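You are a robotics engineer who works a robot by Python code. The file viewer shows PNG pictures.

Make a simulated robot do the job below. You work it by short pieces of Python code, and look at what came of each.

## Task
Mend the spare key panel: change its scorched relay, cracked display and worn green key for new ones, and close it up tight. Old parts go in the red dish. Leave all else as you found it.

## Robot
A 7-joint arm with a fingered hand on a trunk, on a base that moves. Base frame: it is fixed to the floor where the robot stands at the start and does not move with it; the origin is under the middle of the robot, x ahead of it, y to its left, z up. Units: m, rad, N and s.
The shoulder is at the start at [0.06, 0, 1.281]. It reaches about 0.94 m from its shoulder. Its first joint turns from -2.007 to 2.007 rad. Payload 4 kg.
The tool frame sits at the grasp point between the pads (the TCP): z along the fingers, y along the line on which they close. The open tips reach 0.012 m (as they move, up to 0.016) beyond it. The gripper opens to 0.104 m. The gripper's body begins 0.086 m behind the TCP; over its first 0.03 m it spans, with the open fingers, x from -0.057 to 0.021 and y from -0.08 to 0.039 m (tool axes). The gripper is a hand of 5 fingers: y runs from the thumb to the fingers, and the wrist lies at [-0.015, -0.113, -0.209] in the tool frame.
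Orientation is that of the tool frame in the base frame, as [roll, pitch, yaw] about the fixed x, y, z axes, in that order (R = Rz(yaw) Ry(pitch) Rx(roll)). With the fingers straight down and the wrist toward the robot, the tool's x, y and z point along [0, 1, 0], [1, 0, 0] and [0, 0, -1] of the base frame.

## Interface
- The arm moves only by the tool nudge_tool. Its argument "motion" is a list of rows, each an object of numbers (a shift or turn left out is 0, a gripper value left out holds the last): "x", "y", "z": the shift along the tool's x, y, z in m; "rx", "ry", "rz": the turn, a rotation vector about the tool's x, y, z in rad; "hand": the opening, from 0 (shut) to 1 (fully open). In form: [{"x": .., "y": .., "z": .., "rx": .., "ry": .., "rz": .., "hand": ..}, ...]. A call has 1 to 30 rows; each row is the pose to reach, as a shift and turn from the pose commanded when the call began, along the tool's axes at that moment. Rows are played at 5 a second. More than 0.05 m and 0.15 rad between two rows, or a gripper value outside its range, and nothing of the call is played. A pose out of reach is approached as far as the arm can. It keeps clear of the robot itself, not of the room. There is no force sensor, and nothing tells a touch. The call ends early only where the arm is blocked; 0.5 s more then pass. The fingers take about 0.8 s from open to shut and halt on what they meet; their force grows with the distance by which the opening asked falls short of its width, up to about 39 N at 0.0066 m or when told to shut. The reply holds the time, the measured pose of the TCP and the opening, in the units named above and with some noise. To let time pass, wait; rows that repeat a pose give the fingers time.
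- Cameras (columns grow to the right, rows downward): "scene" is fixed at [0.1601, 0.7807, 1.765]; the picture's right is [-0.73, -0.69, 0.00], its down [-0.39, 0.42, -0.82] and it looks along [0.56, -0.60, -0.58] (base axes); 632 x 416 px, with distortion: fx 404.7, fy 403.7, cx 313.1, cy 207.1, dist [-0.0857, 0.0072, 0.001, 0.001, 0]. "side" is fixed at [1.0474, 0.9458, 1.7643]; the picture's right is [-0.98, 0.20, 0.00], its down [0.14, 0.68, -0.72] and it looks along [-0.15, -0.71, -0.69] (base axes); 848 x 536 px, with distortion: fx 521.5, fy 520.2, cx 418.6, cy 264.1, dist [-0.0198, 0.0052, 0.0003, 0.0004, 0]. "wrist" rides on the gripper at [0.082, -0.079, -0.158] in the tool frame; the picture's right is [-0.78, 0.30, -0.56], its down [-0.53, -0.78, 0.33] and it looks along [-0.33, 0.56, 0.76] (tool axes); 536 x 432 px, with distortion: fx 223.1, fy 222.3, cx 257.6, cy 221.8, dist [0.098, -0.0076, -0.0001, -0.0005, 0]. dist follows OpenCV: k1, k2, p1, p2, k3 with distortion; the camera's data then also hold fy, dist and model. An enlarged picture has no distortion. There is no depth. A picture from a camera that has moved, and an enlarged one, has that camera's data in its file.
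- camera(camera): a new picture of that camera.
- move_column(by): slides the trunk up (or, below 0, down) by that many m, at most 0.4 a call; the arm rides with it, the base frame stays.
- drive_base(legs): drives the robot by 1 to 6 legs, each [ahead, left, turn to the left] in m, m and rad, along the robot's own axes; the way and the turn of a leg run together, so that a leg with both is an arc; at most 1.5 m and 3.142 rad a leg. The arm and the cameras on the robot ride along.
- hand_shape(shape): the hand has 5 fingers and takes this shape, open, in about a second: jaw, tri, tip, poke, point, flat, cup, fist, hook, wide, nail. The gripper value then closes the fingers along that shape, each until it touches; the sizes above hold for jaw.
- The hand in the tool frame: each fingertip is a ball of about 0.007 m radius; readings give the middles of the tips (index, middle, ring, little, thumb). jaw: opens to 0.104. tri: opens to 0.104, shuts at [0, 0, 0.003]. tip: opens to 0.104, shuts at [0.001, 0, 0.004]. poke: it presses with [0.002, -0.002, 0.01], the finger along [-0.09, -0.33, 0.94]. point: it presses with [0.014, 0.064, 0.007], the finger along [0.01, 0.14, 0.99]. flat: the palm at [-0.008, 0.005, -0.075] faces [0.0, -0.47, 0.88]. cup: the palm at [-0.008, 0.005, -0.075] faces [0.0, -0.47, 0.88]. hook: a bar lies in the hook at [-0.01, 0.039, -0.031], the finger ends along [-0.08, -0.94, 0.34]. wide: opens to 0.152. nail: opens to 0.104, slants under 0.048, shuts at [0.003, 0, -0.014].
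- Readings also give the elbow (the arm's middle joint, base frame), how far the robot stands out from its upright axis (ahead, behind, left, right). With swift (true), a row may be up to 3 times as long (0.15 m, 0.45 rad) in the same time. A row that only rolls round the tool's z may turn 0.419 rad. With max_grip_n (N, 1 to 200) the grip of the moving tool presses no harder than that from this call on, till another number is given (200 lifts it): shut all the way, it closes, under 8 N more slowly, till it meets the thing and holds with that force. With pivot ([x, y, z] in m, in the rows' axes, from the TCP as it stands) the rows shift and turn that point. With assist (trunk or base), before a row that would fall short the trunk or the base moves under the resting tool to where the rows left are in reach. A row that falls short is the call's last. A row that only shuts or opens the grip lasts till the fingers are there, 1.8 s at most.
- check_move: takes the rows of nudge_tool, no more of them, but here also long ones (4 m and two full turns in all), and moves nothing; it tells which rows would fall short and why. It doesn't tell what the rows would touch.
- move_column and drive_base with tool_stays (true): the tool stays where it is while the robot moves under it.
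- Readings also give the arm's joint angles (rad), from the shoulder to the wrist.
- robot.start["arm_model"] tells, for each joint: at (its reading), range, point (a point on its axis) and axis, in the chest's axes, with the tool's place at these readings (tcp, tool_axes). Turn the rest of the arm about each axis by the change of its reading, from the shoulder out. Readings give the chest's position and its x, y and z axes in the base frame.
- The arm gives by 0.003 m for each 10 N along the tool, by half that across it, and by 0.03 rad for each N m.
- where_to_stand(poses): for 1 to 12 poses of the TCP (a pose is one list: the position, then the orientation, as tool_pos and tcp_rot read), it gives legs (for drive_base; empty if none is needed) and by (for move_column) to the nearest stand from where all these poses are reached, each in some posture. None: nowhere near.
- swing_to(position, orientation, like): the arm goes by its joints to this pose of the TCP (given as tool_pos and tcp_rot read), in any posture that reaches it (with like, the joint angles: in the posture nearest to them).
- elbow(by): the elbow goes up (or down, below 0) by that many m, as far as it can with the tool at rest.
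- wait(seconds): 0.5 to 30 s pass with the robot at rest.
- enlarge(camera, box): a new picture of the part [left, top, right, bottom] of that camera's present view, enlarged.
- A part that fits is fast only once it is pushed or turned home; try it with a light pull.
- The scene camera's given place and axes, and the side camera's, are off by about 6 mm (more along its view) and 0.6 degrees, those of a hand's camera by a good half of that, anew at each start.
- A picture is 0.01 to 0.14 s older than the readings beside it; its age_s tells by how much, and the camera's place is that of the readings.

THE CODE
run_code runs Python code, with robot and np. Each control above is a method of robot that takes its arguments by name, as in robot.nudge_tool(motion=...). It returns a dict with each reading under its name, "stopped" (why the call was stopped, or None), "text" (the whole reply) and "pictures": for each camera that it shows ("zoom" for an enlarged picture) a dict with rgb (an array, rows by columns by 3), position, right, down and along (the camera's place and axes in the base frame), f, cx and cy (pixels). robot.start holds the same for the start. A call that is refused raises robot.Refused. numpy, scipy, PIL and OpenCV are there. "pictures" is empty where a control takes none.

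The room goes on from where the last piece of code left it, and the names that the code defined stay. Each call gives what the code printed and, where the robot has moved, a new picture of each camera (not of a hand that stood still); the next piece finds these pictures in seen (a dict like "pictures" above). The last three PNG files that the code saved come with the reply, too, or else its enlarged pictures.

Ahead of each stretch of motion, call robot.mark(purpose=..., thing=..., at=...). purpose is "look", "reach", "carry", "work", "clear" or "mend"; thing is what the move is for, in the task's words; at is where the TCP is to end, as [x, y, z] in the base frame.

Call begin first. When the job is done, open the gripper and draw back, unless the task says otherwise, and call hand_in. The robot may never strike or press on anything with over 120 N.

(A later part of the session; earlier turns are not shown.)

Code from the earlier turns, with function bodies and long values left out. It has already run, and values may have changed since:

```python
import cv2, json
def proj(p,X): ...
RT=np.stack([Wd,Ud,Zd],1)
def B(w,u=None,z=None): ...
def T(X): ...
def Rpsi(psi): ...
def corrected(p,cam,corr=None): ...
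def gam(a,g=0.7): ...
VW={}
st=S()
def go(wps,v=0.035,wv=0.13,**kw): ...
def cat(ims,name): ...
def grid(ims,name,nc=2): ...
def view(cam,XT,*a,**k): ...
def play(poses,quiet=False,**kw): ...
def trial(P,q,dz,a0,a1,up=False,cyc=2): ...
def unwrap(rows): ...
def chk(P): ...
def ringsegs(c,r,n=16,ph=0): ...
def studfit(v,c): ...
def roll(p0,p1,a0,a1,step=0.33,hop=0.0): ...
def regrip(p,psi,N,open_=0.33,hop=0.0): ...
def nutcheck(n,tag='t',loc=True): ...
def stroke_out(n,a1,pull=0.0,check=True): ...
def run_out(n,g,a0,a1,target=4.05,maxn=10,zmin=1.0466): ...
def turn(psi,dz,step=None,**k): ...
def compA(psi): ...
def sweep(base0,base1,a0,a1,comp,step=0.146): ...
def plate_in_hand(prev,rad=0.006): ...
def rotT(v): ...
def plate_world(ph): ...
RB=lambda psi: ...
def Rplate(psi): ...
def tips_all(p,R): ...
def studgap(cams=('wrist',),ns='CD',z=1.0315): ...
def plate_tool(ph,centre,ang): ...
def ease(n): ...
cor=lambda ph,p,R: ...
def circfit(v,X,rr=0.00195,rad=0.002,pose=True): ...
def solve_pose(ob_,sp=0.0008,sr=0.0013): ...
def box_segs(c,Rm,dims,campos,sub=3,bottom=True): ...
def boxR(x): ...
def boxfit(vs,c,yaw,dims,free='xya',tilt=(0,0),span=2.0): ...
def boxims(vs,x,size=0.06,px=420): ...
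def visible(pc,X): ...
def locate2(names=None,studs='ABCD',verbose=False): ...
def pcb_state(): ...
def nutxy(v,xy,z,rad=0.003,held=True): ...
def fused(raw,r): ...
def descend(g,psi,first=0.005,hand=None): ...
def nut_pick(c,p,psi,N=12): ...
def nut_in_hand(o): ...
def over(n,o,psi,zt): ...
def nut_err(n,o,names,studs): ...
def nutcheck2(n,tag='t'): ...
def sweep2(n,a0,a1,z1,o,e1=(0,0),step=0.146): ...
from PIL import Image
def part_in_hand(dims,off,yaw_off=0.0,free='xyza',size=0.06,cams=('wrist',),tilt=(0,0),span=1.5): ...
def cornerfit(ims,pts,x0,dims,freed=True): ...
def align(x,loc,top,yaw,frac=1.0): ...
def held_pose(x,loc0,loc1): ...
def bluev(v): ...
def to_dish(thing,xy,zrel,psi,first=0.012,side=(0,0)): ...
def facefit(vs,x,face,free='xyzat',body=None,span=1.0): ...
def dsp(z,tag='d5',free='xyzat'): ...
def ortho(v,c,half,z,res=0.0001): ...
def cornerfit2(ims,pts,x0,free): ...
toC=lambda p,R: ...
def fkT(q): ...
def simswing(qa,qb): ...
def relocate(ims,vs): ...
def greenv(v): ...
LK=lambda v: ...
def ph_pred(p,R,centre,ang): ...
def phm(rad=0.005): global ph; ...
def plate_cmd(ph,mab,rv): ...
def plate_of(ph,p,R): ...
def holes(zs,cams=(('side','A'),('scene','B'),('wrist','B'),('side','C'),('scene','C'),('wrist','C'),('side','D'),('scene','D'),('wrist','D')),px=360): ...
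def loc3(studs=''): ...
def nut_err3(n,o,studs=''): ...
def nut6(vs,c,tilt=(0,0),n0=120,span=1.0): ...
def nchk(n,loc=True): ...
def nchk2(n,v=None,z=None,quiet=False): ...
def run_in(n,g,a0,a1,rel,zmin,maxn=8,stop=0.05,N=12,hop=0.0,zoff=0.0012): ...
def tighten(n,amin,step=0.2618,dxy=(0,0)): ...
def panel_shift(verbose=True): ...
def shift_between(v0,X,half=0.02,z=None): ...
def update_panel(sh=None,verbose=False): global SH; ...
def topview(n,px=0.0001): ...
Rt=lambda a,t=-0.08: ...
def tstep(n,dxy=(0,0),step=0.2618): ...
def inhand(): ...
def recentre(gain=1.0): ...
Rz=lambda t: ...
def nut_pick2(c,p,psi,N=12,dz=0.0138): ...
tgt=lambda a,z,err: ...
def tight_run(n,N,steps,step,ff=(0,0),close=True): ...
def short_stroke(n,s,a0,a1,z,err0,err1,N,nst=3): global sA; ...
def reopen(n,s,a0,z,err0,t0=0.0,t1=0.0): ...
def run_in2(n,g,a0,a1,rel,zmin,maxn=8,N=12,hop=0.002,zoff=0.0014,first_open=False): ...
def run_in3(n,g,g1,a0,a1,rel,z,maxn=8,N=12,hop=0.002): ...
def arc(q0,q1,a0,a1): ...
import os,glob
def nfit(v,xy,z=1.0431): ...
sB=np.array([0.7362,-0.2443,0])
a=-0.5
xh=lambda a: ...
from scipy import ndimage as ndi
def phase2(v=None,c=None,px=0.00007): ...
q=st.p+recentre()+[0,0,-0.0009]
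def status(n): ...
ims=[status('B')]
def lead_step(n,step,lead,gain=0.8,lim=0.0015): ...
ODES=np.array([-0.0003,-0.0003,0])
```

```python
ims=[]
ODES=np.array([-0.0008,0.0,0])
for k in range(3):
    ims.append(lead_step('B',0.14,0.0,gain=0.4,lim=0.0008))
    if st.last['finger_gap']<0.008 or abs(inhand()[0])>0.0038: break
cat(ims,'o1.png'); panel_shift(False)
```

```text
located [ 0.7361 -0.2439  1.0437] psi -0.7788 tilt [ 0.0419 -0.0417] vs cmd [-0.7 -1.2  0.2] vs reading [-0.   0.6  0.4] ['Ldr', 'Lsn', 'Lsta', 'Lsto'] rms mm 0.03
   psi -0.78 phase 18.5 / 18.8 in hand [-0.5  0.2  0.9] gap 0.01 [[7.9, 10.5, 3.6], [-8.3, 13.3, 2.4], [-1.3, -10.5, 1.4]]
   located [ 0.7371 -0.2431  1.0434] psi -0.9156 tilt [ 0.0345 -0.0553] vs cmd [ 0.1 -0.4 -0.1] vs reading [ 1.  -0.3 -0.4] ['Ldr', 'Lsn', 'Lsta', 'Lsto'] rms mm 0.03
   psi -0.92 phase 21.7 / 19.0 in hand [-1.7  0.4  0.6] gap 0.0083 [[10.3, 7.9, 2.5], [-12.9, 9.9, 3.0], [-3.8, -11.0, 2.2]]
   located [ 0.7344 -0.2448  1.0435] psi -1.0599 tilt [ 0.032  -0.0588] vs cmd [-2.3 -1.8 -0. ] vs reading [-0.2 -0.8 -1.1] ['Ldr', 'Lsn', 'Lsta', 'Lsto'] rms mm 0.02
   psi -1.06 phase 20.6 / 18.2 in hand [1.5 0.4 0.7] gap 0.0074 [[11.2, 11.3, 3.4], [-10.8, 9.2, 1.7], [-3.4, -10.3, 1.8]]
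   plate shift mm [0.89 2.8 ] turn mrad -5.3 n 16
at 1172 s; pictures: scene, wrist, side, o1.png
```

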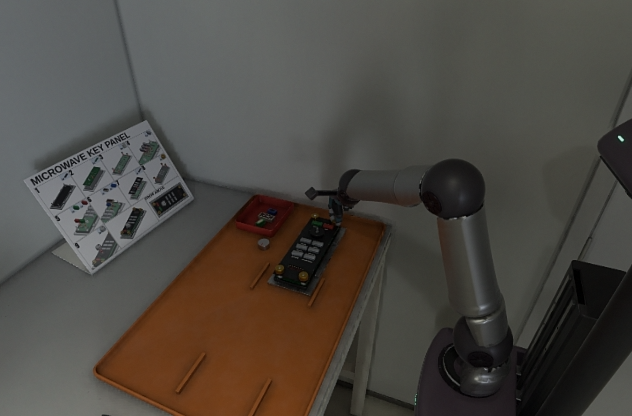

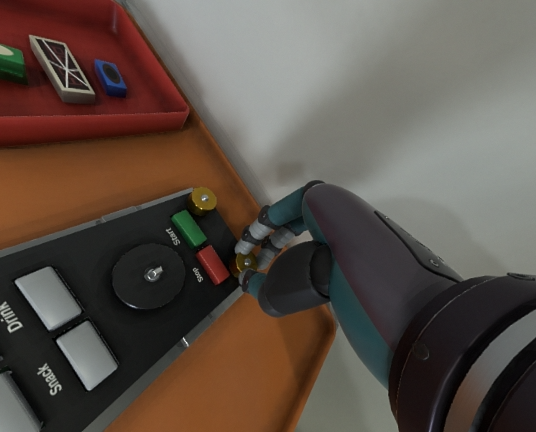

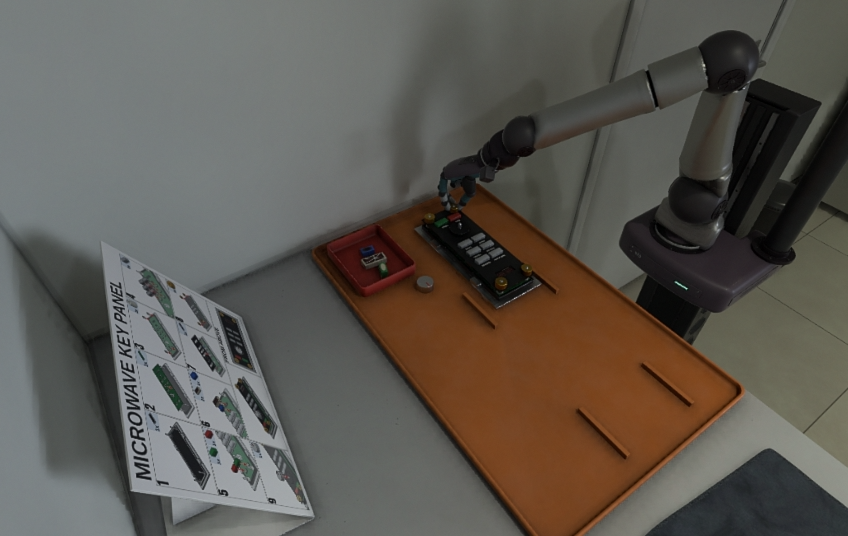

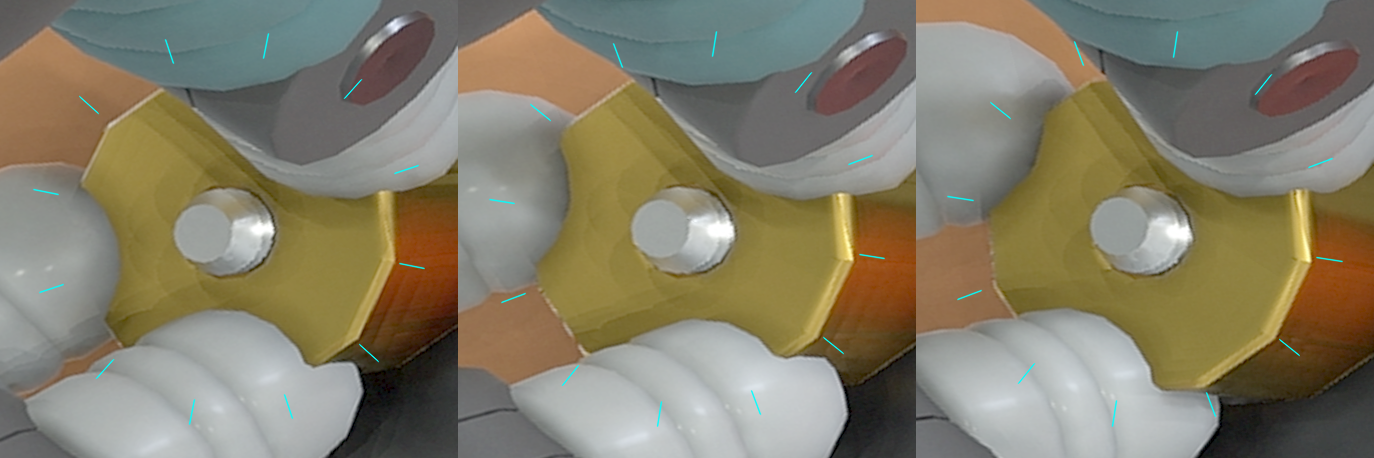

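```python
rc=np.clip(recentre(0.5),-0.001,0.001)
r=play([(st.p+rc,Rz(-0.14)@st.R,0.0)],max_grip_n=39); st.psi-=0.14
status('B').save('o1.png'); panel_shift(False)
```

```text
t=1172.6 [ 0.7415 -0.247   1.0456] psi -1.199 gap 0.0025 err mm [ 3.8 -4.3  2.1] mrad [-11.  -6.   1.] 
   located [ 0.7424 -0.2487  1.0452] psi -1.1994 tilt [ 0.0276 -0.066 ] vs cmd [ 4.6 -6.1  1.7] vs reading [ 0.8 -1.8 -0.4] ['Ldr', 'Lsta', 'Lsto'] rms mm 0.03
   psi -1.20 phase 11.0 / 28.9 in hand [2.6 1.9 2.8] gap 0.0025 [[7.9, 3.6, 2.6], [-8.1, 13.9, 4.8], [-3.4, 12.1, -7.0]]
   plate shift mm [0.82 2.95] turn mrad -6.2 n 16
at 1173 s; pictures: scene, wrist, side, o1.png
```

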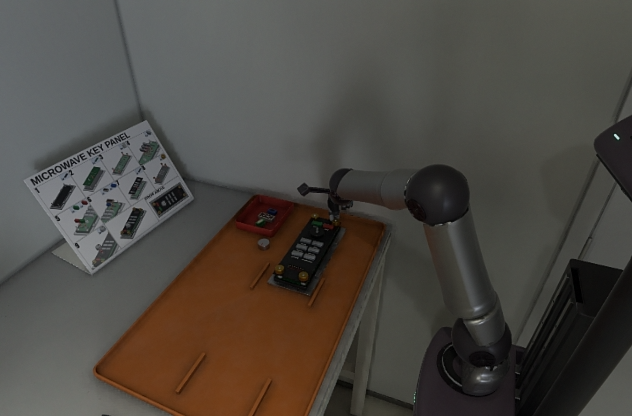

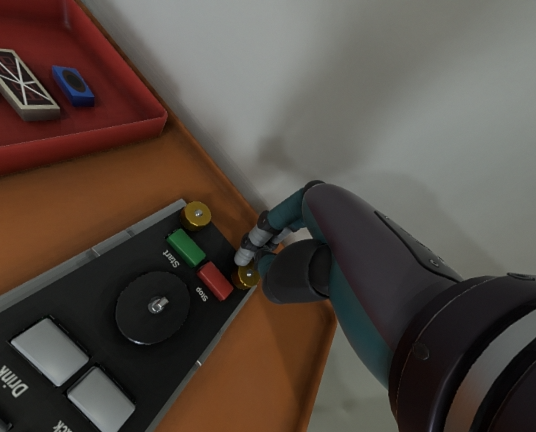

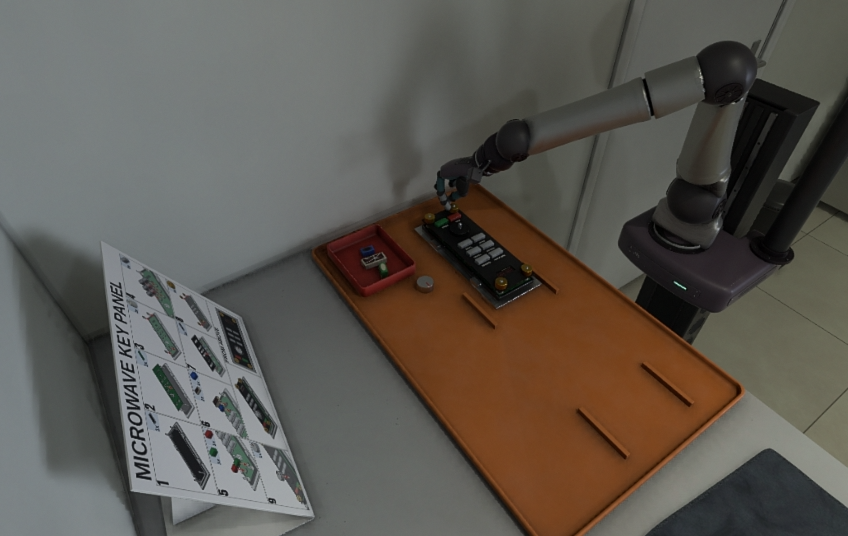

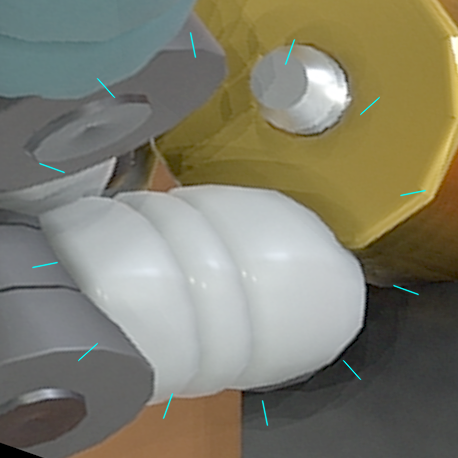

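```python
robot.mark(purpose='clear',thing='nut of the key panel',at=B(*(st.p+[0,0,0.025])).tolist())
p0=st.p.copy()
r=play([(p0+[0.002,-0.003,0.012],st.R,0.06),(p0+[0.002,-0.002,0.022],Rt(st.psi,-0.03),0.2),(p0+[0,0,0.028],Rpsi(st.psi),0.35)],max_grip_n=12)
loc3('')
ims=[]
for n,xy in (('B',[0.7362,-0.2443]),('A',[0.8022,-0.2443])):
    X=np.array([*xy,1.043]); v=view('wrist',X,0.045,600); c_=nfit(v,xy); print(n,'phase2 %.1f'%phase2(v,c_)); ims.append(Image.fromarray(gam(ortho(v,c_,(0.017,0.017),1.043,0.00008),0.55)))
cat(ims,'o1.png')
```

```text
t=1174.3 [ 0.7372 -0.2424  1.0714] psi -1.203 gap 0.0375 err mm [-0.5  0.2 -0.1] mrad [ 2. -1. -3.] 
   located [ 0.738  -0.2438  1.0709] psi -1.2021 tilt [0.0012 0.0021] vs cmd [ 0.2 -1.2 -0.6] vs reading [ 0.8 -1.4 -0.5] ['Ldr', 'Lsn', 'Lsta', 'Lsto'] rms mm 0.05
c [ 0.736  -0.2443  1.0431] phase 16.5 rel 0.05 scores 0.54 0.60
B phase2 20.0
c [ 0.802  -0.2442  1.0431] phase 14.8 rel -0.17 scores 0.63 0.85
A phase2 13.8
at 1174 s; pictures: scene, wrist, side, o1.png
```

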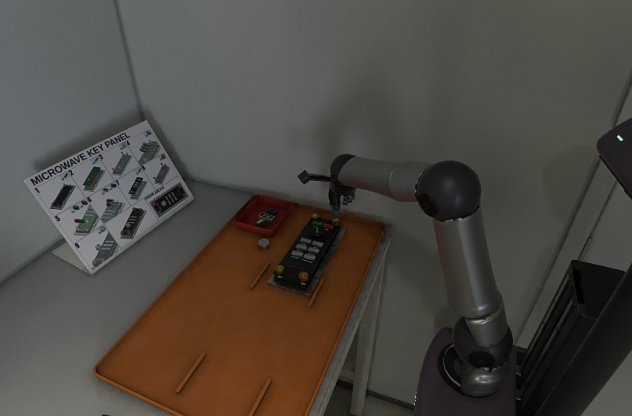

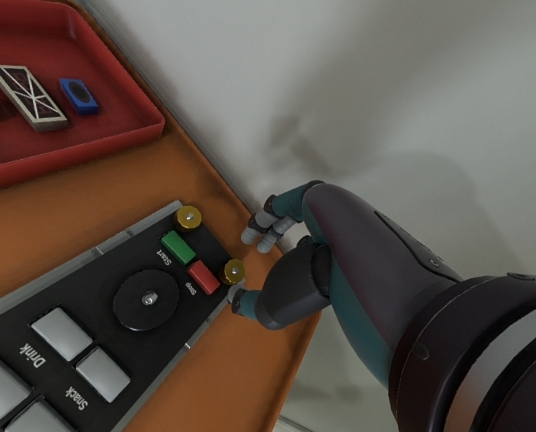

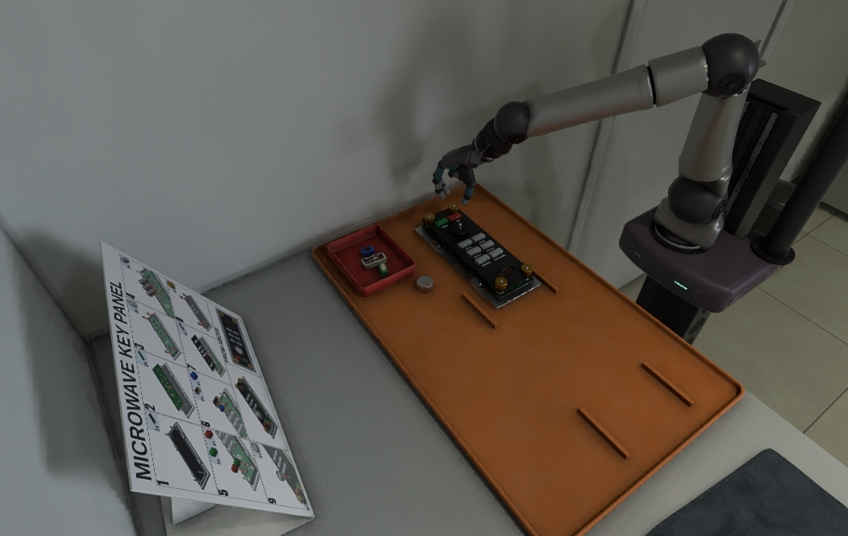

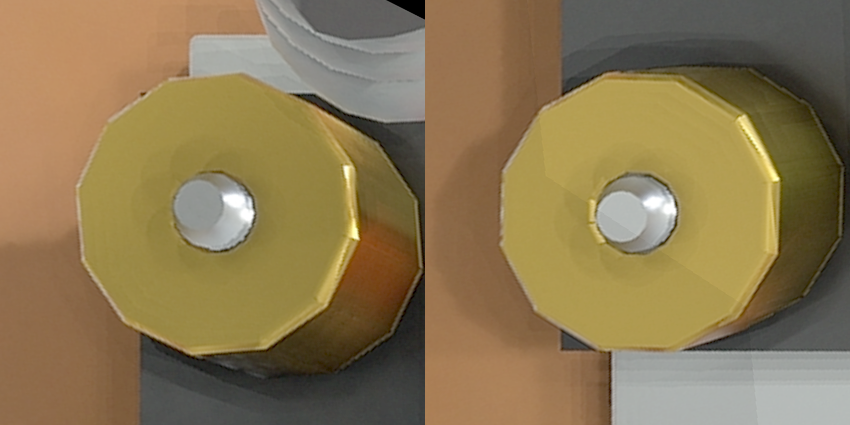

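```python
ims=[]
for n,xy in (('A',[0.8022,-0.2443]),('B',[0.7362,-0.2443]),('C',[0.8022,-0.0018]),('D',[0.7362,-0.0018])):
    X=np.array([*xy,1.043])
    for cam_ in ('scene','side'):
        v=view(cam_,X,0.05,300); ims.append(Image.fromarray(gam(ortho(v,X,(0.018,0.018),1.043,0.00011),0.55)))
grid(ims,'o1.png',4)
ks=[k for k in VW if k.endswith('_Lsta') or k.endswith('_Lsto')]
print(len(ks),ks[-10:])
fs=sorted(glob.glob('pics/*'),key=os.path.getmtime); print(len(fs),fs[-12:])
```

```text
5 ['L5_Lsta', 'L6_Lsta', 'L14_Lsta', 'L14_Lsto', 'L22_Lsta']
14032 ['pics/2868_zoom.png', 'pics/6298_zoom.json', 'pics/5279_zoom.png', 'pics/3981_wrist.png', 'pics/1631_zoom.json', 'pics/2194_zoom.png', 'pics/4158_wrist.png', 'pics/4606_scene.json', 'pics/1299_wrist.png', 'pics/2499_wrist.json', 'pics/5200_zoom.png', 'pics/123_zoom.png']
at 1174 s; pictures: o1.png
```

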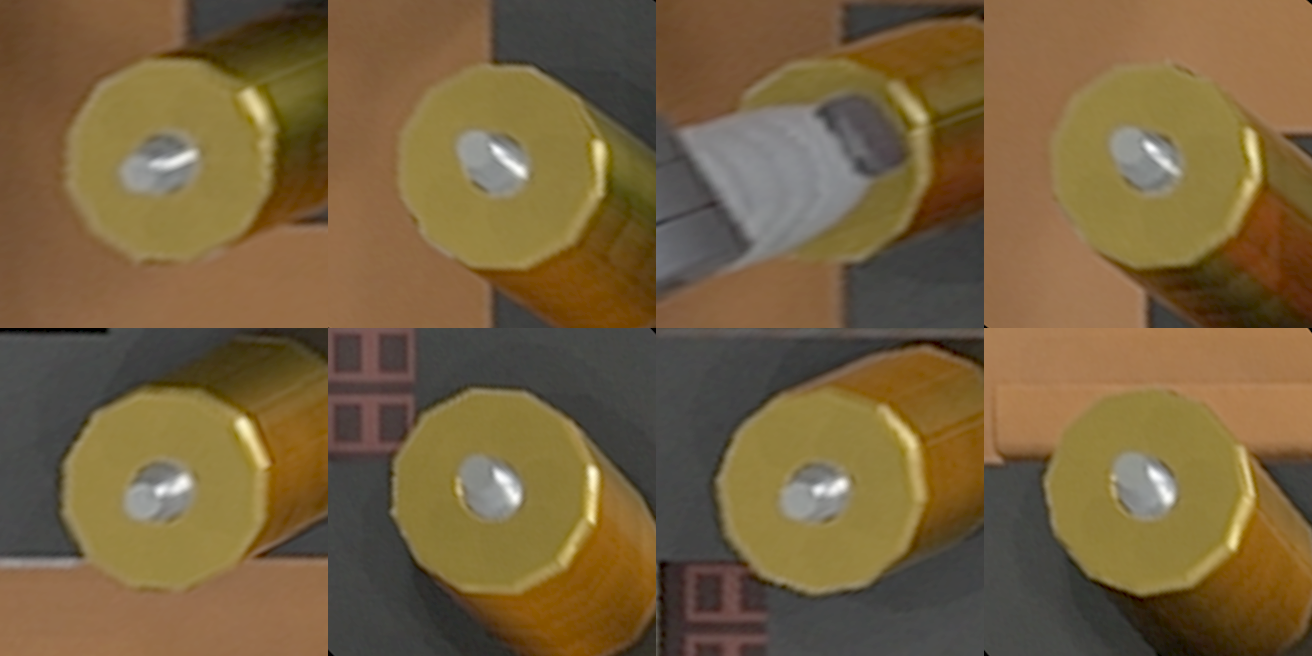

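```python
import json,re
idx=sorted({int(re.match(r'(\d+)_',os.path.basename(f)).group(1)) for f in glob.glob('pics/*_zoom.json')})
print(idx[-1], open('pics/6763_zoom.json').read()[:900])
print({k:(type(x).__name__) for k,x in VW['t'].items()})
```

```text
7089 {"position": [0.6767, 0.1211, 1.1974], "right": [0.3243, -0.7516, 0.5744], "down": [-0.7103, -0.5945, -0.377], "along": [0.6248, -0.2857, -0.7266], "f": 1346.0, "cx": 542.2, "cy": 321.4, "age_s": 0.039}
{'position': 'ndarray', 'right': 'ndarray', 'down': 'ndarray', 'along': 'ndarray', 'f': 'float64', 'cx': 'float', 'cy': 'float', 'cam': 'str', 'raw': 'dict', 'Rloc': 'ndarray', 'rgb': 'ndarray'}
at 1174 s; pictures: none, as the robot has not moved
```

```python
def orth_raw(pic,c,half=0.022,px=0.0001,z=1.043):
    a=np.arange(-half,half,px); A_,B_=np.meshgrid(a,a,indexing='ij'); P=np.stack([c[0]+A_,c[1]+B_,np.full_like(A_,z)],-1)
    uv=proj(pic,P@RT.T).astype(np.float32); return cv2.remap(pic['rgb'],uv[...,0],uv[...,1],cv2.INTER_CUBIC),uv
def phase3(a,px=0.0001,sig=2.0,rng_=0.006):
    a=gam(a,0.55).astype(float); m=a.shape[0]/2; yel=(a[...,0]+a[...,1])/2-a[...,2]
    Y,X=np.mgrid[:a.shape[0],:a.shape[1]]; E=[]
    for ch in (yel,a[...,1]):
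        gy=ndi.gaussian_filter(ch,sig,order=(1,0)); gx=ndi.gaussian_filter(ch,sig,order=(0,1)); w=np.hypot(gx,gy); k=(w>1.5)&(w<60)
        E.append(np.c_[Y[k]-m,X[k]-m,np.arctan2(gx,gy)[k],np.minimum(w[k],6)**2])
    E=np.concatenate(E); best=None
    for dy in np.arange(-rng_,rng_+1e-9,0.001)/px:
        for dx in np.arange(-rng_,rng_+1e-9,0.001)/px:
            y=E[:,0]-dy; x=E[:,1]-dx; rr=np.hypot(y,x)*px; ok=(rr>0.0102)&(rr<0.0123)&(np.abs(np.cos(E[:,2]-np.arctan2(x,y)))>0.94)
            W=E[ok,3].sum()
            if best is None or W>best[0]: best=(W,np.sum(E[ok,3]*np.exp(12j*E[ok,2])),dy,dx)
    return (np.degrees(np.angle(best[1]))/12+15)%30,abs(best[1])/max(best[0],1),best[0]
XA=np.array([0.8020,-0.2440,1.043]); found=[]
for i in idx:
    if i<5600: continue
    J=json.load(open('pics/%d_zoom.json'%i))
    if J['position'][2]>1.5: continue
    uv=proj(J,B(XA)); d=(B(XA)-J['position'])@np.array(J['along']); rad=0.012*J['f']/d
    if d>0 and 0.3*rad<uv[0]<536-0.3*rad and 0.3*rad<uv[1]<432-0.3*rad: found.append((i,J,T(np.array(J['position']))))
print(len(found)); last=-99; sel=[]
for i,J,cp in found:
    if i-last>=22: sel.append((i,J,cp)); last=i
ims=[]
for i,J,cp in sel[-32:]:
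    J=dict(J); J['rgb']=np.array(Image.open('pics/%d_zoom.png'%i).convert('RGB')); a,_=orth_raw(J,XA); ph,q_,W=phase3(a)
    print(i,cp.round(3),'phase %.1f q %.2f W %.0f'%(ph,q_,W)); im=Image.fromarray(gam(a,0.55)).resize((176,176)); ims.append(im)
grid(ims,'o1.png',8)
```

```text
75
5601 [ 0.91  -0.279  1.208] phase 11.6 q 0.53 W 190900
5626 [ 0.711 -0.178  1.206] phase 8.0 q 0.46 W 203361
5685 [ 0.911 -0.276  1.206] phase 18.2 q 0.46 W 219140
5736 [ 0.91  -0.278  1.208] phase 0.9 q 0.45 W 191244
5758 [ 0.909 -0.276  1.21 ] phase 8.2 q 0.47 W 152594
5804 [ 0.909 -0.203  1.203] phase 7.7 q 0.57 W 324019
5829 [ 0.915 -0.253  1.204] phase 2.7 q 0.50 W 185996
5878 [ 0.904 -0.193  1.204] phase 23.0 q 0.41 W 205595
5901 [ 0.905 -0.288  1.203] phase 14.9 q 0.20 W 69790
5939 [ 0.906 -0.192  1.201] phase 20.3 q 0.54 W 299669
5992 [ 0.916 -0.217  1.202] phase 4.5 q 0.48 W 112085
6074 [ 0.908 -0.194  1.2  ] phase 29.9 q 0.57 W 306910
6098 [ 0.919 -0.224  1.203] phase 0.2 q 0.61 W 59716
6135 [ 0.913 -0.218  1.224] phase 30.0 q 0.56 W 346681
6260 [ 0.842 -0.281  1.207] phase 0.1 q 0.46 W 392511
6946 [ 0.746 -0.122  1.197] phase 8.9 q 0.28 W 202493
7071 [ 0.783 -0.14   1.23 ] phase 14.0 q 0.56 W 314544
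at 1174 s; pictures: o1.png
```

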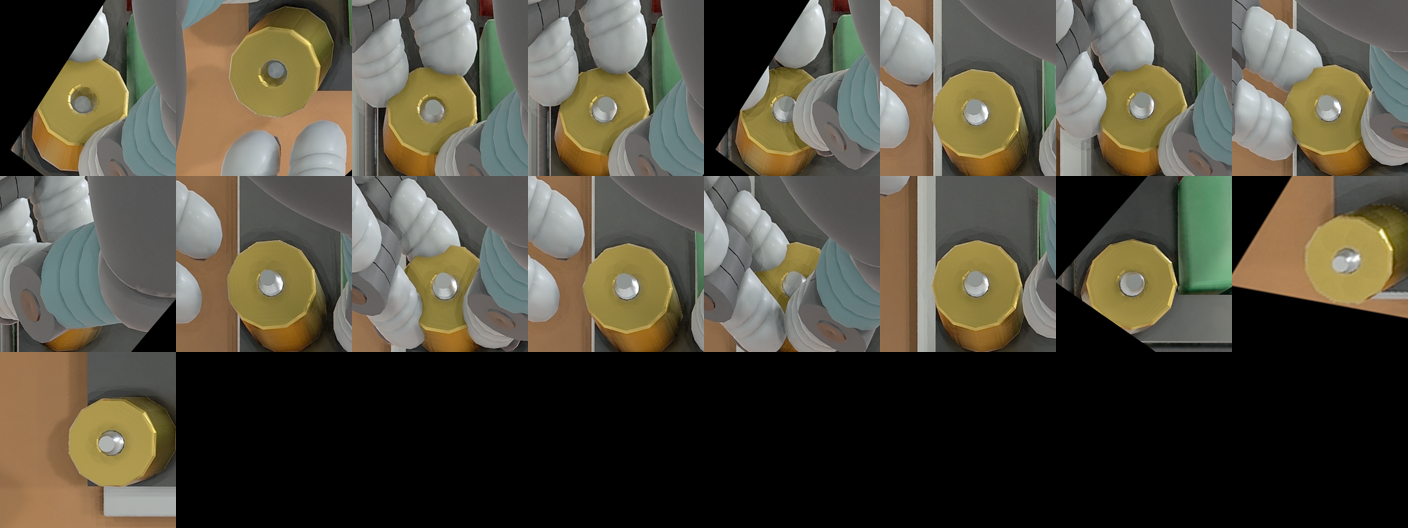

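```python
NX={'A':[0.8020,-0.2440],'B':[0.7362,-0.2443],'C':[0.8020,-0.0018],'D':[0.7362,-0.0018]}
ser={n:[] for n in NX}; lastn={n:-99 for n in NX}
for i in idx:
    if i<4300: continue
    J=json.load(open('pics/%d_zoom.json'%i))
    if J['position'][2]<1.5 or J['position'][0]<0.8 or J['f']<2400: continue
    for n in NX:
        if i-lastn[n]<14: continue
        X=np.array([*NX[n],1.043]); Jc=corrected({**J,**{k:np.array(J[k]) for k in ('position','right','down','along')}},'side'); uv=proj(Jc,B(X))
        if 45<uv[0]<848-45 and 45<uv[1]<536-45:
            Jc=dict(Jc); Jc['rgb']=np.array(Image.open('pics/%d_zoom.png'%i).convert('RGB')); a,_=orth_raw(Jc,X,half=0.018,px=0.00015)
            ph,q_,W=phase3(a,px=0.00015,sig=2.0,rng_=0.003); ser[n].append((i,ph,q_,W,a)); lastn[n]=i
for n in NX: print(n,[(i,round(ph,1),round(q_,2)) for i,ph,q_,W,a in ser[n]])
ims=[Image.fromarray(gam(a,0.55)).resize((160,160)) for i,ph,q_,W,a in ser['A'][-27:]]
grid(ims,'o1.png',9)
```

```text
A [(4319, np.float64(11.0), np.float64(0.23)), (4451, np.float64(22.4), np.float64(0.59)), (4507, np.float64(20.9), np.float64(0.46)), (4590, np.float64(25.2), np.float64(0.21)), (4627, np.float64(8.2), np.float64(0.19)), (4806, np.float64(21.0), np.float64(0.46)), (4839, np.float64(17.6), np.float64(0.16)), (4901, np.float64(9.5), np.float64(0.21)), (4934, np.float64(10.8), np.float64(0.28)), (5062, np.float64(27.5), np.float64(0.36)), (5107, np.float64(16.9), np.float64(0.2)), (5147, np.float64(13.0), np.float64(0.19)), (5180, np.float64(0.7), np.float64(0.55)), (5258, np.float64(6.4), np.float64(0.18)), (5319, np.float64(5.2), np.float64(0.21)), (5352, np.float64(4.5), np.float64(0.26)), (5424, np.float64(11.5), np.float64(0.22)), (5469, np.float64(11.8), np.float64(0.24)), (5502, np.float64(13.8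), np.float64(0.23)), (5671, np.float64(0.8), np.float64(0.21)), (5724, np.float64(6.1), np.float64(0.23)), (5786, np.float64(9.7), np.float64(0.23)), (5865, np.float64(26.0), np.float64(0.1)), (5926, np.float64(20.7), np.float64(0.29)), (5980, np.float64(6.5), np.float64(0.09)), (6029, np.float64(26.9), np.float64(0.31)), (6062, np.float64(25.9), np.float64(0.26)), (6123, np.float64(4.4), np.float64(0.33)), (6172, np.float64(0.4), np.float64(0.4)), (6332, np.float64(0.6), np.float64(0.4)), (6380, np.float64(29.9), np.float64(0.39)), (6413, np.float64(29.8), np.float64(0.39)), (6504, np.float64(0.2), np.float64(0.38)), (6537, np.float64(0.3), np.float64(0.38)), (6613, np.float64(2.3), np.float64(0.39)), (6646, np.float64(2.4), np.float64(0.41)), (6722, np.float64(10.4), np.float64(0.45)), (6863, np.float64(12.5), np.float64(0.39)), (7000, np.float64(12.6), np.float64(0.4)), (7048, np.float64(12.9), np.float64(0.42)), (7077, np.float64(12.5), np.float64(0.35))]
B [(4323, np.float64(1.3), np.float64(0.09)), (4455, np.float64(17.7), np.float64(0.21)), (4511, np.float64(13.4), np.float64(0.4)), (4594, np.float64(27.4), np.float64(0.23)), (4631, np.float64(20.3), np.float64(0.7)), (4810, np.float64(18.8), np.float64(0.29)), (4843, np.float64(18.7), np.float64(0.31)), (4905, np.float64(13.2), np.float64(0.24)), (4938, np.float64(20.0), np.float64(0.32)), (5066, np.float64(4.5), np.float64(0.28)), (5111, np.float64(18.9), np.float64(0.42)), (5151, np.float64(12.3), np.float64(0.02)), (5184, np.float64(24.1), np.float64(0.31)), (5262, np.float64(17.1), np.float64(0.12)), (5323, np.float64(22.4), np.float64(0.33)), (5356, np.float64(24.8), np.float64(0.25)), (5428, np.float64(23.0), np.float64(0.34)), (5473, np.float64(22.4), np.float64(0.07)), (5506, np.float64(27.9), np.float64(0.06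)), (5675, np.float64(8.9), np.float64(0.47)), (5728, np.float64(26.3), np.float64(0.34)), (5790, np.float64(2.1), np.float64(0.28)), (5869, np.float64(13.4), np.float64(0.36)), (5930, np.float64(5.7), np.float64(0.62)), (5984, np.float64(3.0), np.float64(0.11)), (6033, np.float64(8.0), np.float64(0.41)), (6066, np.float64(7.6), np.float64(0.44)), (6127, np.float64(3.6), np.float64(0.2)), (6176, np.float64(20.9), np.float64(0.18)), (6336, np.float64(4.3), np.float64(0.16)), (6384, np.float64(21.7), np.float64(0.05)), (6417, np.float64(22.8), np.float64(0.06)), (6508, np.float64(5.8), np.float64(0.21)), (6541, np.float64(5.5), np.float64(0.23)), (6617, np.float64(16.5), np.float64(0.26)), (6650, np.float64(16.8), np.float64(0.28)), (6726, np.float64(22.1), np.float64(0.25)), (6867, np.float64(19.2), np.float64(0.11)), (7004, np.float64(18.3), np.float64(0.21)), (7052, np.float64(18.5), np.float64(0.26)), (7077, np.float64(19.5), np.float64(0.32))]
C [(4313, np.float64(15.4), np.float64(0.02)), (4330, np.float64(2.5), np.float64(0.31)), (4347, np.float64(10.9), np.float64(0.31)), (4445, np.float64(2.2), np.float64(0.31)), (4501, np.float64(7.2), np.float64(0.14)), (4584, np.float64(0.9), np.float64(0.15)), (4621, np.float64(13.3), np.float64(0.2)), (4640, np.float64(13.9), np.float64(0.18)), (4800, np.float64(12.2), np.float64(0.22)), (4833, np.float64(12.3), np.float64(0.25)), (4895, np.float64(19.1), np.float64(0.37)), (4928, np.float64(18.7), np.float64(0.39)), (5056, np.float64(25.4), np.float64(0.32)), (5101, np.float64(11.3), np.float64(0.26)), (5141, np.float64(22.5), np.float64(0.27)), (5174, np.float64(23.6), np.float64(0.27)), (5252, np.float64(20.0), np.float64(0.39)), (5313, np.float64(20.5), np.float64(0.33)), (5346, np.float64(20.3), np.float64(0.32)), (5418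, np.float64(20.4), np.float64(0.29)), (5463, np.float64(19.8), np.float64(0.28)), (5496, np.float64(21.1), np.float64(0.3)), (5665, np.float64(21.5), np.float64(0.42)), (5718, np.float64(21.5), np.float64(0.42)), (5780, np.float64(21.3), np.float64(0.43)), (5859, np.float64(21.4), np.float64(0.43)), (5920, np.float64(21.4), np.float64(0.43)), (5974, np.float64(22.1), np.float64(0.43)), (6023, np.float64(22.8), np.float64(0.44)), (6056, np.float64(22.8), np.float64(0.43)), (6117, np.float64(24.1), np.float64(0.45)), (6166, np.float64(23.9), np.float64(0.48)), (6326, np.float64(23.8), np.float64(0.49)), (6374, np.float64(23.9), np.float64(0.42)), (6407, np.float64(23.9), np.float64(0.43)), (6498, np.float64(24.1), np.float64(0.43)), (6531, np.float64(24.2), np.float64(0.44)), (6607, np.float64(26.3), np.float64(0.47)), (6640, np.float64(26.1), np.float64(0.47)), (6716, np.float64(8.5), np.float64(0.38)), (6857, np.float64(12.9), np.float64(0.4)), (6994, np.float64(13.3), np.float64(0.41)), (7042, np.float64(13.0), np.float64(0.44)), (7085, np.float64(12.9), np.float64(0.41))]
D [(4313, np.float64(9.8), np.float64(0.05)), (4333, np.float64(11.6), np.float64(0.13)), (4445, np.float64(15.0), np.float64(0.22)), (4501, np.float64(1.0), np.float64(0.43)), (4584, np.float64(25.4), np.float64(0.42)), (4621, np.float64(24.4), np.float64(0.17)), (4640, np.float64(24.0), np.float64(0.18)), (4800, np.float64(25.9), np.float64(0.22)), (4833, np.float64(26.4), np.float64(0.34)), (4895, np.float64(28.1), np.float64(0.34)), (4928, np.float64(27.9), np.float64(0.33)), (5056, np.float64(0.9), np.float64(0.29)), (5101, np.float64(6.1), np.float64(0.35)), (5141, np.float64(15.0), np.float64(0.0)), (5174, np.float64(15.0), np.float64(0.0)), (5252, np.float64(4.8), np.float64(0.19)), (5313, np.float64(26.1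), np.float64(0.25)), (5346, np.float64(26.9), np.float64(0.28)), (5418, np.float64(2.0), np.float64(0.08)), (5463, np.float64(4.6), np.float64(0.39)), (5496, np.float64(4.5), np.float64(0.38)), (5665, np.float64(4.1), np.float64(0.44)), (5718, np.float64(4.5), np.float64(0.47)), (5780, np.float64(4.8), np.float64(0.46)), (5859, np.float64(5.0), np.float64(0.49)), (5920, np.float64(4.8), np.float64(0.48)), (5974, np.float64(5.4), np.float64(0.49)), (6023, np.float64(6.0), np.float64(0.45)), (6056, np.float64(5.9), np.float64(0.46)), (6117, np.float64(7.0), np.float64(0.43)), (6166, np.float64(6.5), np.float64(0.39)), (6326, np.float64(6.8), np.float64(0.43)), (6374, np.float64(6.8), np.float64(0.43)), (6407, np.float64(6.8), np.float64(0.45)), (6498, np.float64(7.5), np.float64(0.42)), (6531, np.float64(7.3), np.float64(0.43)), (6607, np.float64(9.0), np.float64(0.4)), (6640, np.float64(9.0), np.float64(0.41)), (6716, np.float64(22.1), np.float64(0.41)), (6857, np.float64(24.8), np.float64(0.35)), (6994, np.float64(24.6), np.float64(0.34)), (7042, np.float64(25.1), np.float64(0.38)), (7085, np.float64(24.8), np.float64(0.41))]
at 1174 s; pictures: o1.png
```

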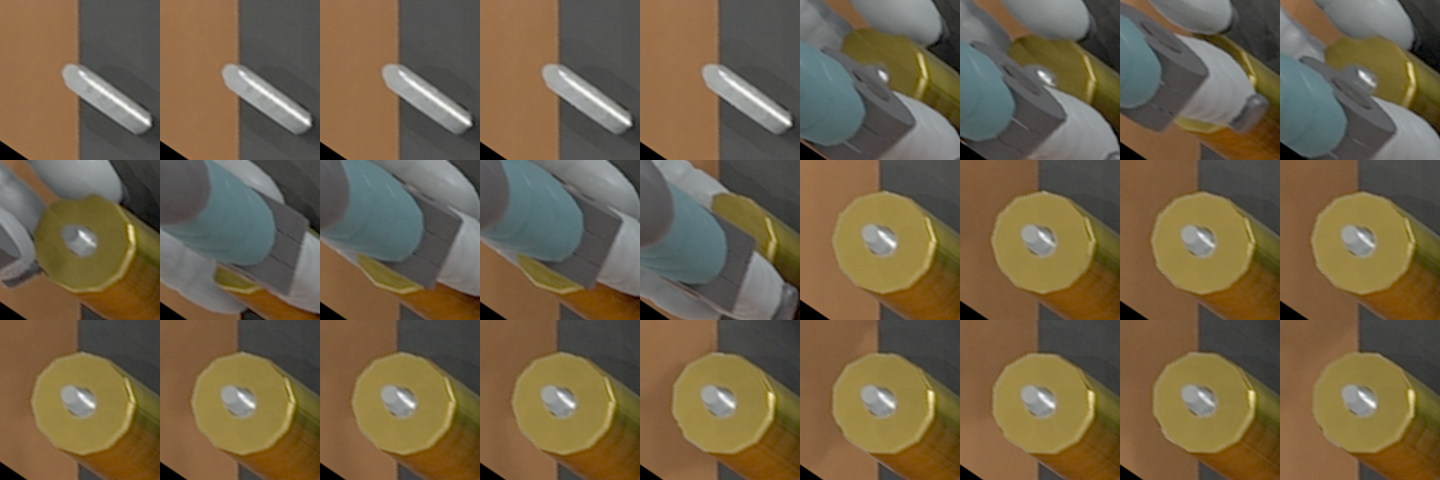

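```python
def side_phases(names='ABCD'):
    out_={}; ims=[]
    for n in names:
        X=np.array([*NX[n],1.043]); res=[]
        for cam_ in ('side','scene'):
            v=view(cam_,X,0.05,300); a=ortho(v,X,(0.018,0.018),1.043,0.00015); res.append(phase3(a,px=0.00015,sig=2.0,rng_=0.003)); ims.append(Image.fromarray(gam(a,0.55)))
        out_[n]=res; print('  ',n,' '.join('%.1f(%.2f)'%(p_[0],p_[1]) for p_ in res))
    return ims
ODES=np.array([-0.0004,-0.0005,0]); sA=np.array([0.8020,-0.2442,0]); a=-1.92
q=np.array([*(sA-T(Rpsi(a)@ODES))[:2],1.0446])+[0.0003,0.0002,0]
robot.mark(purpose='mend',thing='nut of the key panel',at=B(*q).tolist())
r=go([(q+[-0.008,0,0.024],a+0.1,0.33),(q+[0,0,0.012],a,None,0.015),(q+[0,0,0.003],a,None,0.01),(q,a,None,0.004)],wv=0.145); st.psi=a
nchk2('A',z=1.043); print(st.nut['c'],inhand()*1000,'phase2 %.1f'%phase2()); topview('A',0.00007).save('o1.png')
```

```text
t=1176.3 [ 0.8017 -0.2445  1.0455] psi -1.922 gap 0.0321 err mm [-0.8  0.1  0.9] mrad [-0. -3. -2.] 
   nut: -0.01 turns from tight (0.69), phase 9.7 (0.68)
[ 0.8028 -0.2438  1.0431] [-0.0983 -2.9406  0.5109] phase2 14.0
at 1176 s; pictures: scene, wrist, side, o1.png
```

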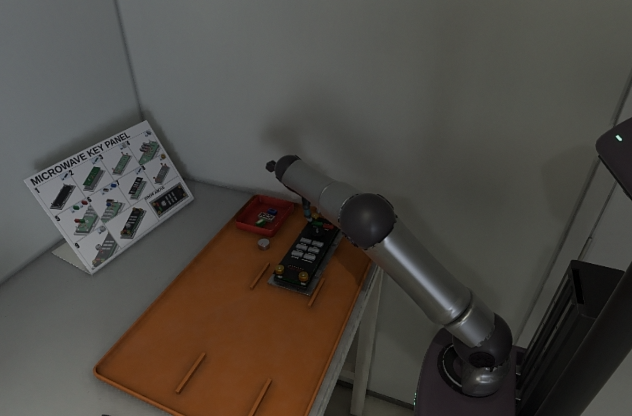

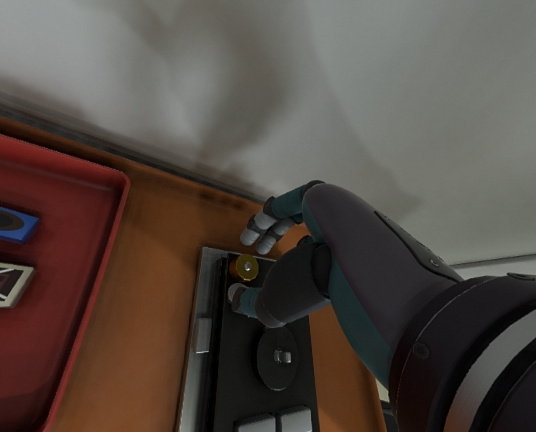

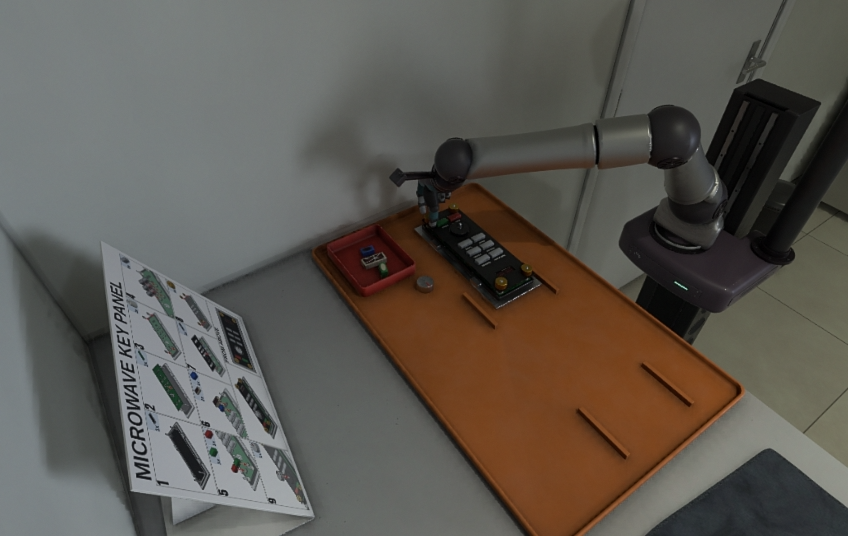

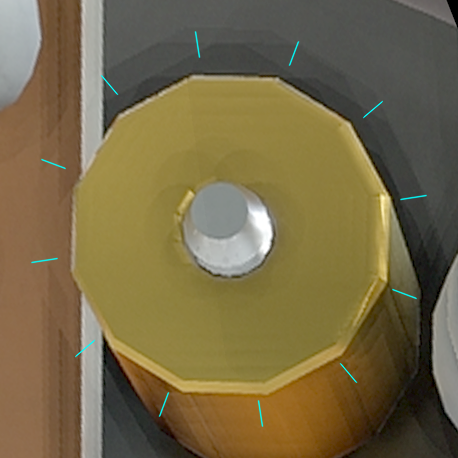

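```python
def status2(n,loc=True):
    if loc: loc3('' if n in 'AB' else 'AB')
    nchk2(n,z=1.043,quiet=True); r=st.last; ph=phase2()
    print('   psi %.2f phase %.1f'%(st.psi,ph),'in hand',(inhand()*1000).round(1),'gap',r['finger_gap'],(np.array(r['fingertips'])[[0,1,4]]*1000).round(1).tolist()); return ph,topview(n)
def snug(n,N,target,first,step,amin,loc=True,dz=0.0,ff=(0,0),gain0=0.8):
    q=st.p+recentre(gain0)+[0,0,dz]
    play([(q,st.R,None),(q,st.R,0.0)],max_grip_n=N,quiet=True); ph,im=status2(n,loc); ims=[im]; s_=first; still=0
    while st.psi-s_>=amin-1e-6 and st.last['finger_gap']>0.0105:
        rc=np.clip(recentre(0.4),-0.0006,0.0006)+np.array([ff[0],ff[1],0])*s_; m=int(np.ceil(s_/0.147))
        play([(st.p+rc*(i+1)/m,Rz(-s_*(i+1)/m)@st.R,None) for i in range(m)],quiet=True); st.psi-=s_
        new,im=status2(n,loc); ims.append(im); d=(ph-new+8)%30-8; ph=new; s_=step
        if abs((ph-target+15)%30-15)<2.0 and d<2.5: break
    cat(ims,'o1.png'); return ph
robot.mark(purpose='work',thing='nut of the key panel',at=B(*st.p).tolist())
ph=snug('A',14,0.0,0.29,0.14,-2.66,loc=False,gain0=0.7)
```

```text
psi -1.92 phase 13.1 in hand [-0.1 -1.3 -0.1] gap 0.0136 [[9.7, 12.9, 4.2], [-8.9, 13.5, 4.6], [0.3, -15.8, 2.9]]
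   psi -2.21 phase 13.2 in hand [-1.1 -1.1  0.1] gap 0.0129 [[9.1, 11.9, 3.6], [-8.9, 13.5, 4.6], [-3.2, -15.8, 2.8]]
   psi -2.35 phase 13.0 in hand [-2.  -0.8  0.6] gap 0.0126 [[8.6, 10.6, 3.8], [-8.9, 13.5, 4.6], [-1.4, -16.0, 2.5]]
   psi -2.49 phase 9.2 in hand [-1.3 -1.4 -0.7] gap 0.0126 [[10.0, 11.5, 4.0], [-8.9, 13.5, 4.6], [-0.3, -16.1, 3.2]]
   psi -2.63 phase 9.4 in hand [-0.3 -0.7  1. ] gap 0.0121 [[10.3, 11.9, 4.5], [-9.5, 13.4, 3.6], [-0.3, -16.1, 3.2]]
at 1181 s; pictures: scene, wrist, side, o1.png
```

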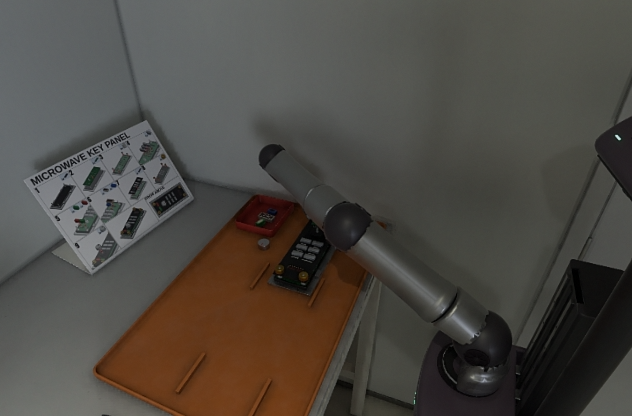

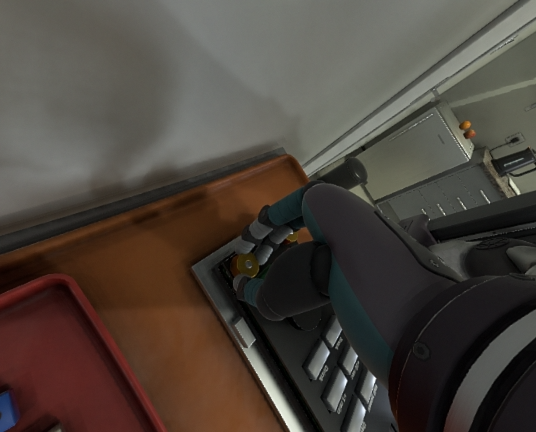

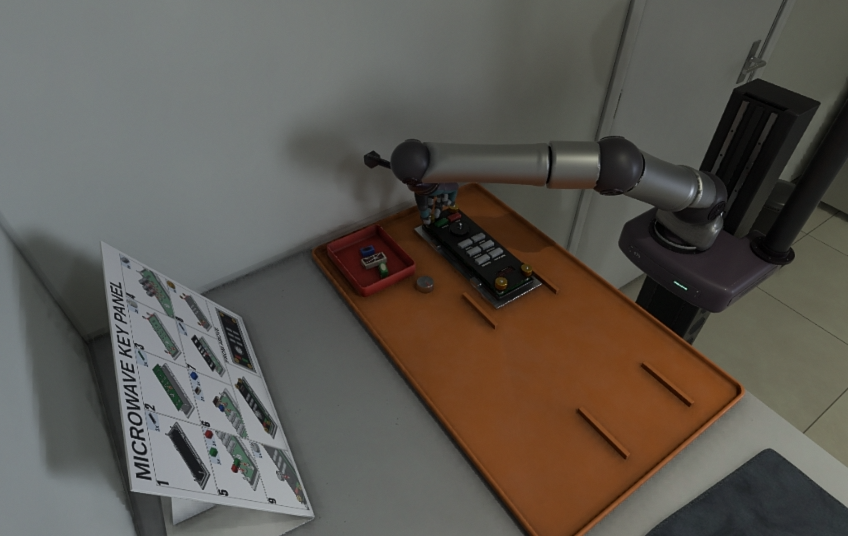

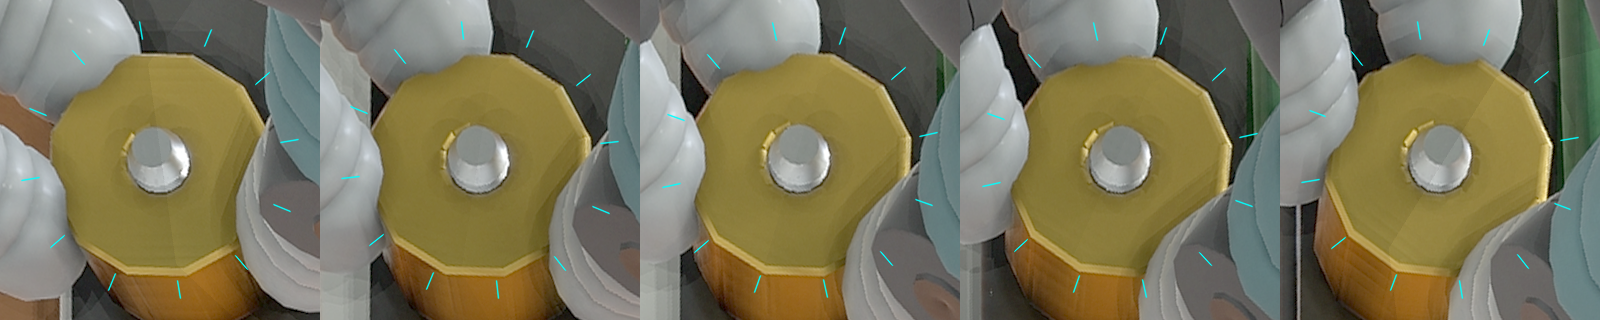

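```python
print(st.p)
q=np.array([*(sA-T(Rpsi(-1.95)@ODES))[:2],1.0447])+[0.0003,0.0012,0]
r=play([(st.p,st.R,0.31)]+arc(st.p,q,st.psi,-1.95),quiet=True); st.psi=-1.95
status2('A',False)
ph=snug('A',22,0.0,0.28,0.14,-2.66,loc=False,gain0=0.6)
```

```text
[ 0.8031 -0.2415  1.0446]
   psi -1.95 phase 10.0 in hand [ 0.3 -2.   0. ] gap 0.0318 [[9.7, 23.2, 4.0], [-9.1, 23.3, 4.4], [0.0, -23.5, 2.8]]
   psi -1.95 phase 9.1 in hand [-0.9 -0.6  0.3] gap 0.0147 [[9.2, 14.1, 3.3], [-8.4, 14.6, 4.5], [0.2, -15.5, 4.1]]
   psi -2.23 phase 9.3 in hand [-1.4 -0.5 -0.3] gap 0.0144 [[9.0, 12.5, 2.7], [-10.3, 14.7, 3.4], [-3.6, -15.5, 1.7]]
   psi -2.37 phase 9.1 in hand [-1.1 -0.   0.9] gap 0.0135 [[9.0, 12.5, 2.7], [-10.1, 12.6, 3.3], [-3.6, -15.5, 1.7]]
   psi -2.51 phase 8.2 in hand [ 1.6 -1.4 -0.2] gap 0.013 [[8.5, 14.4, 3.9], [-8.3, 11.9, 2.6], [-2.7, -15.8, 1.6]]
   psi -2.65 phase 8.0 in hand [ 1.4 -1.5  0.4] gap 0.0128 [[8.5, 14.4, 3.9], [-8.3, 11.8, 3.1], [-3.1, -16.0, 3.6]]
at 1189 s; pictures: scene, wrist, side, o1.png
```

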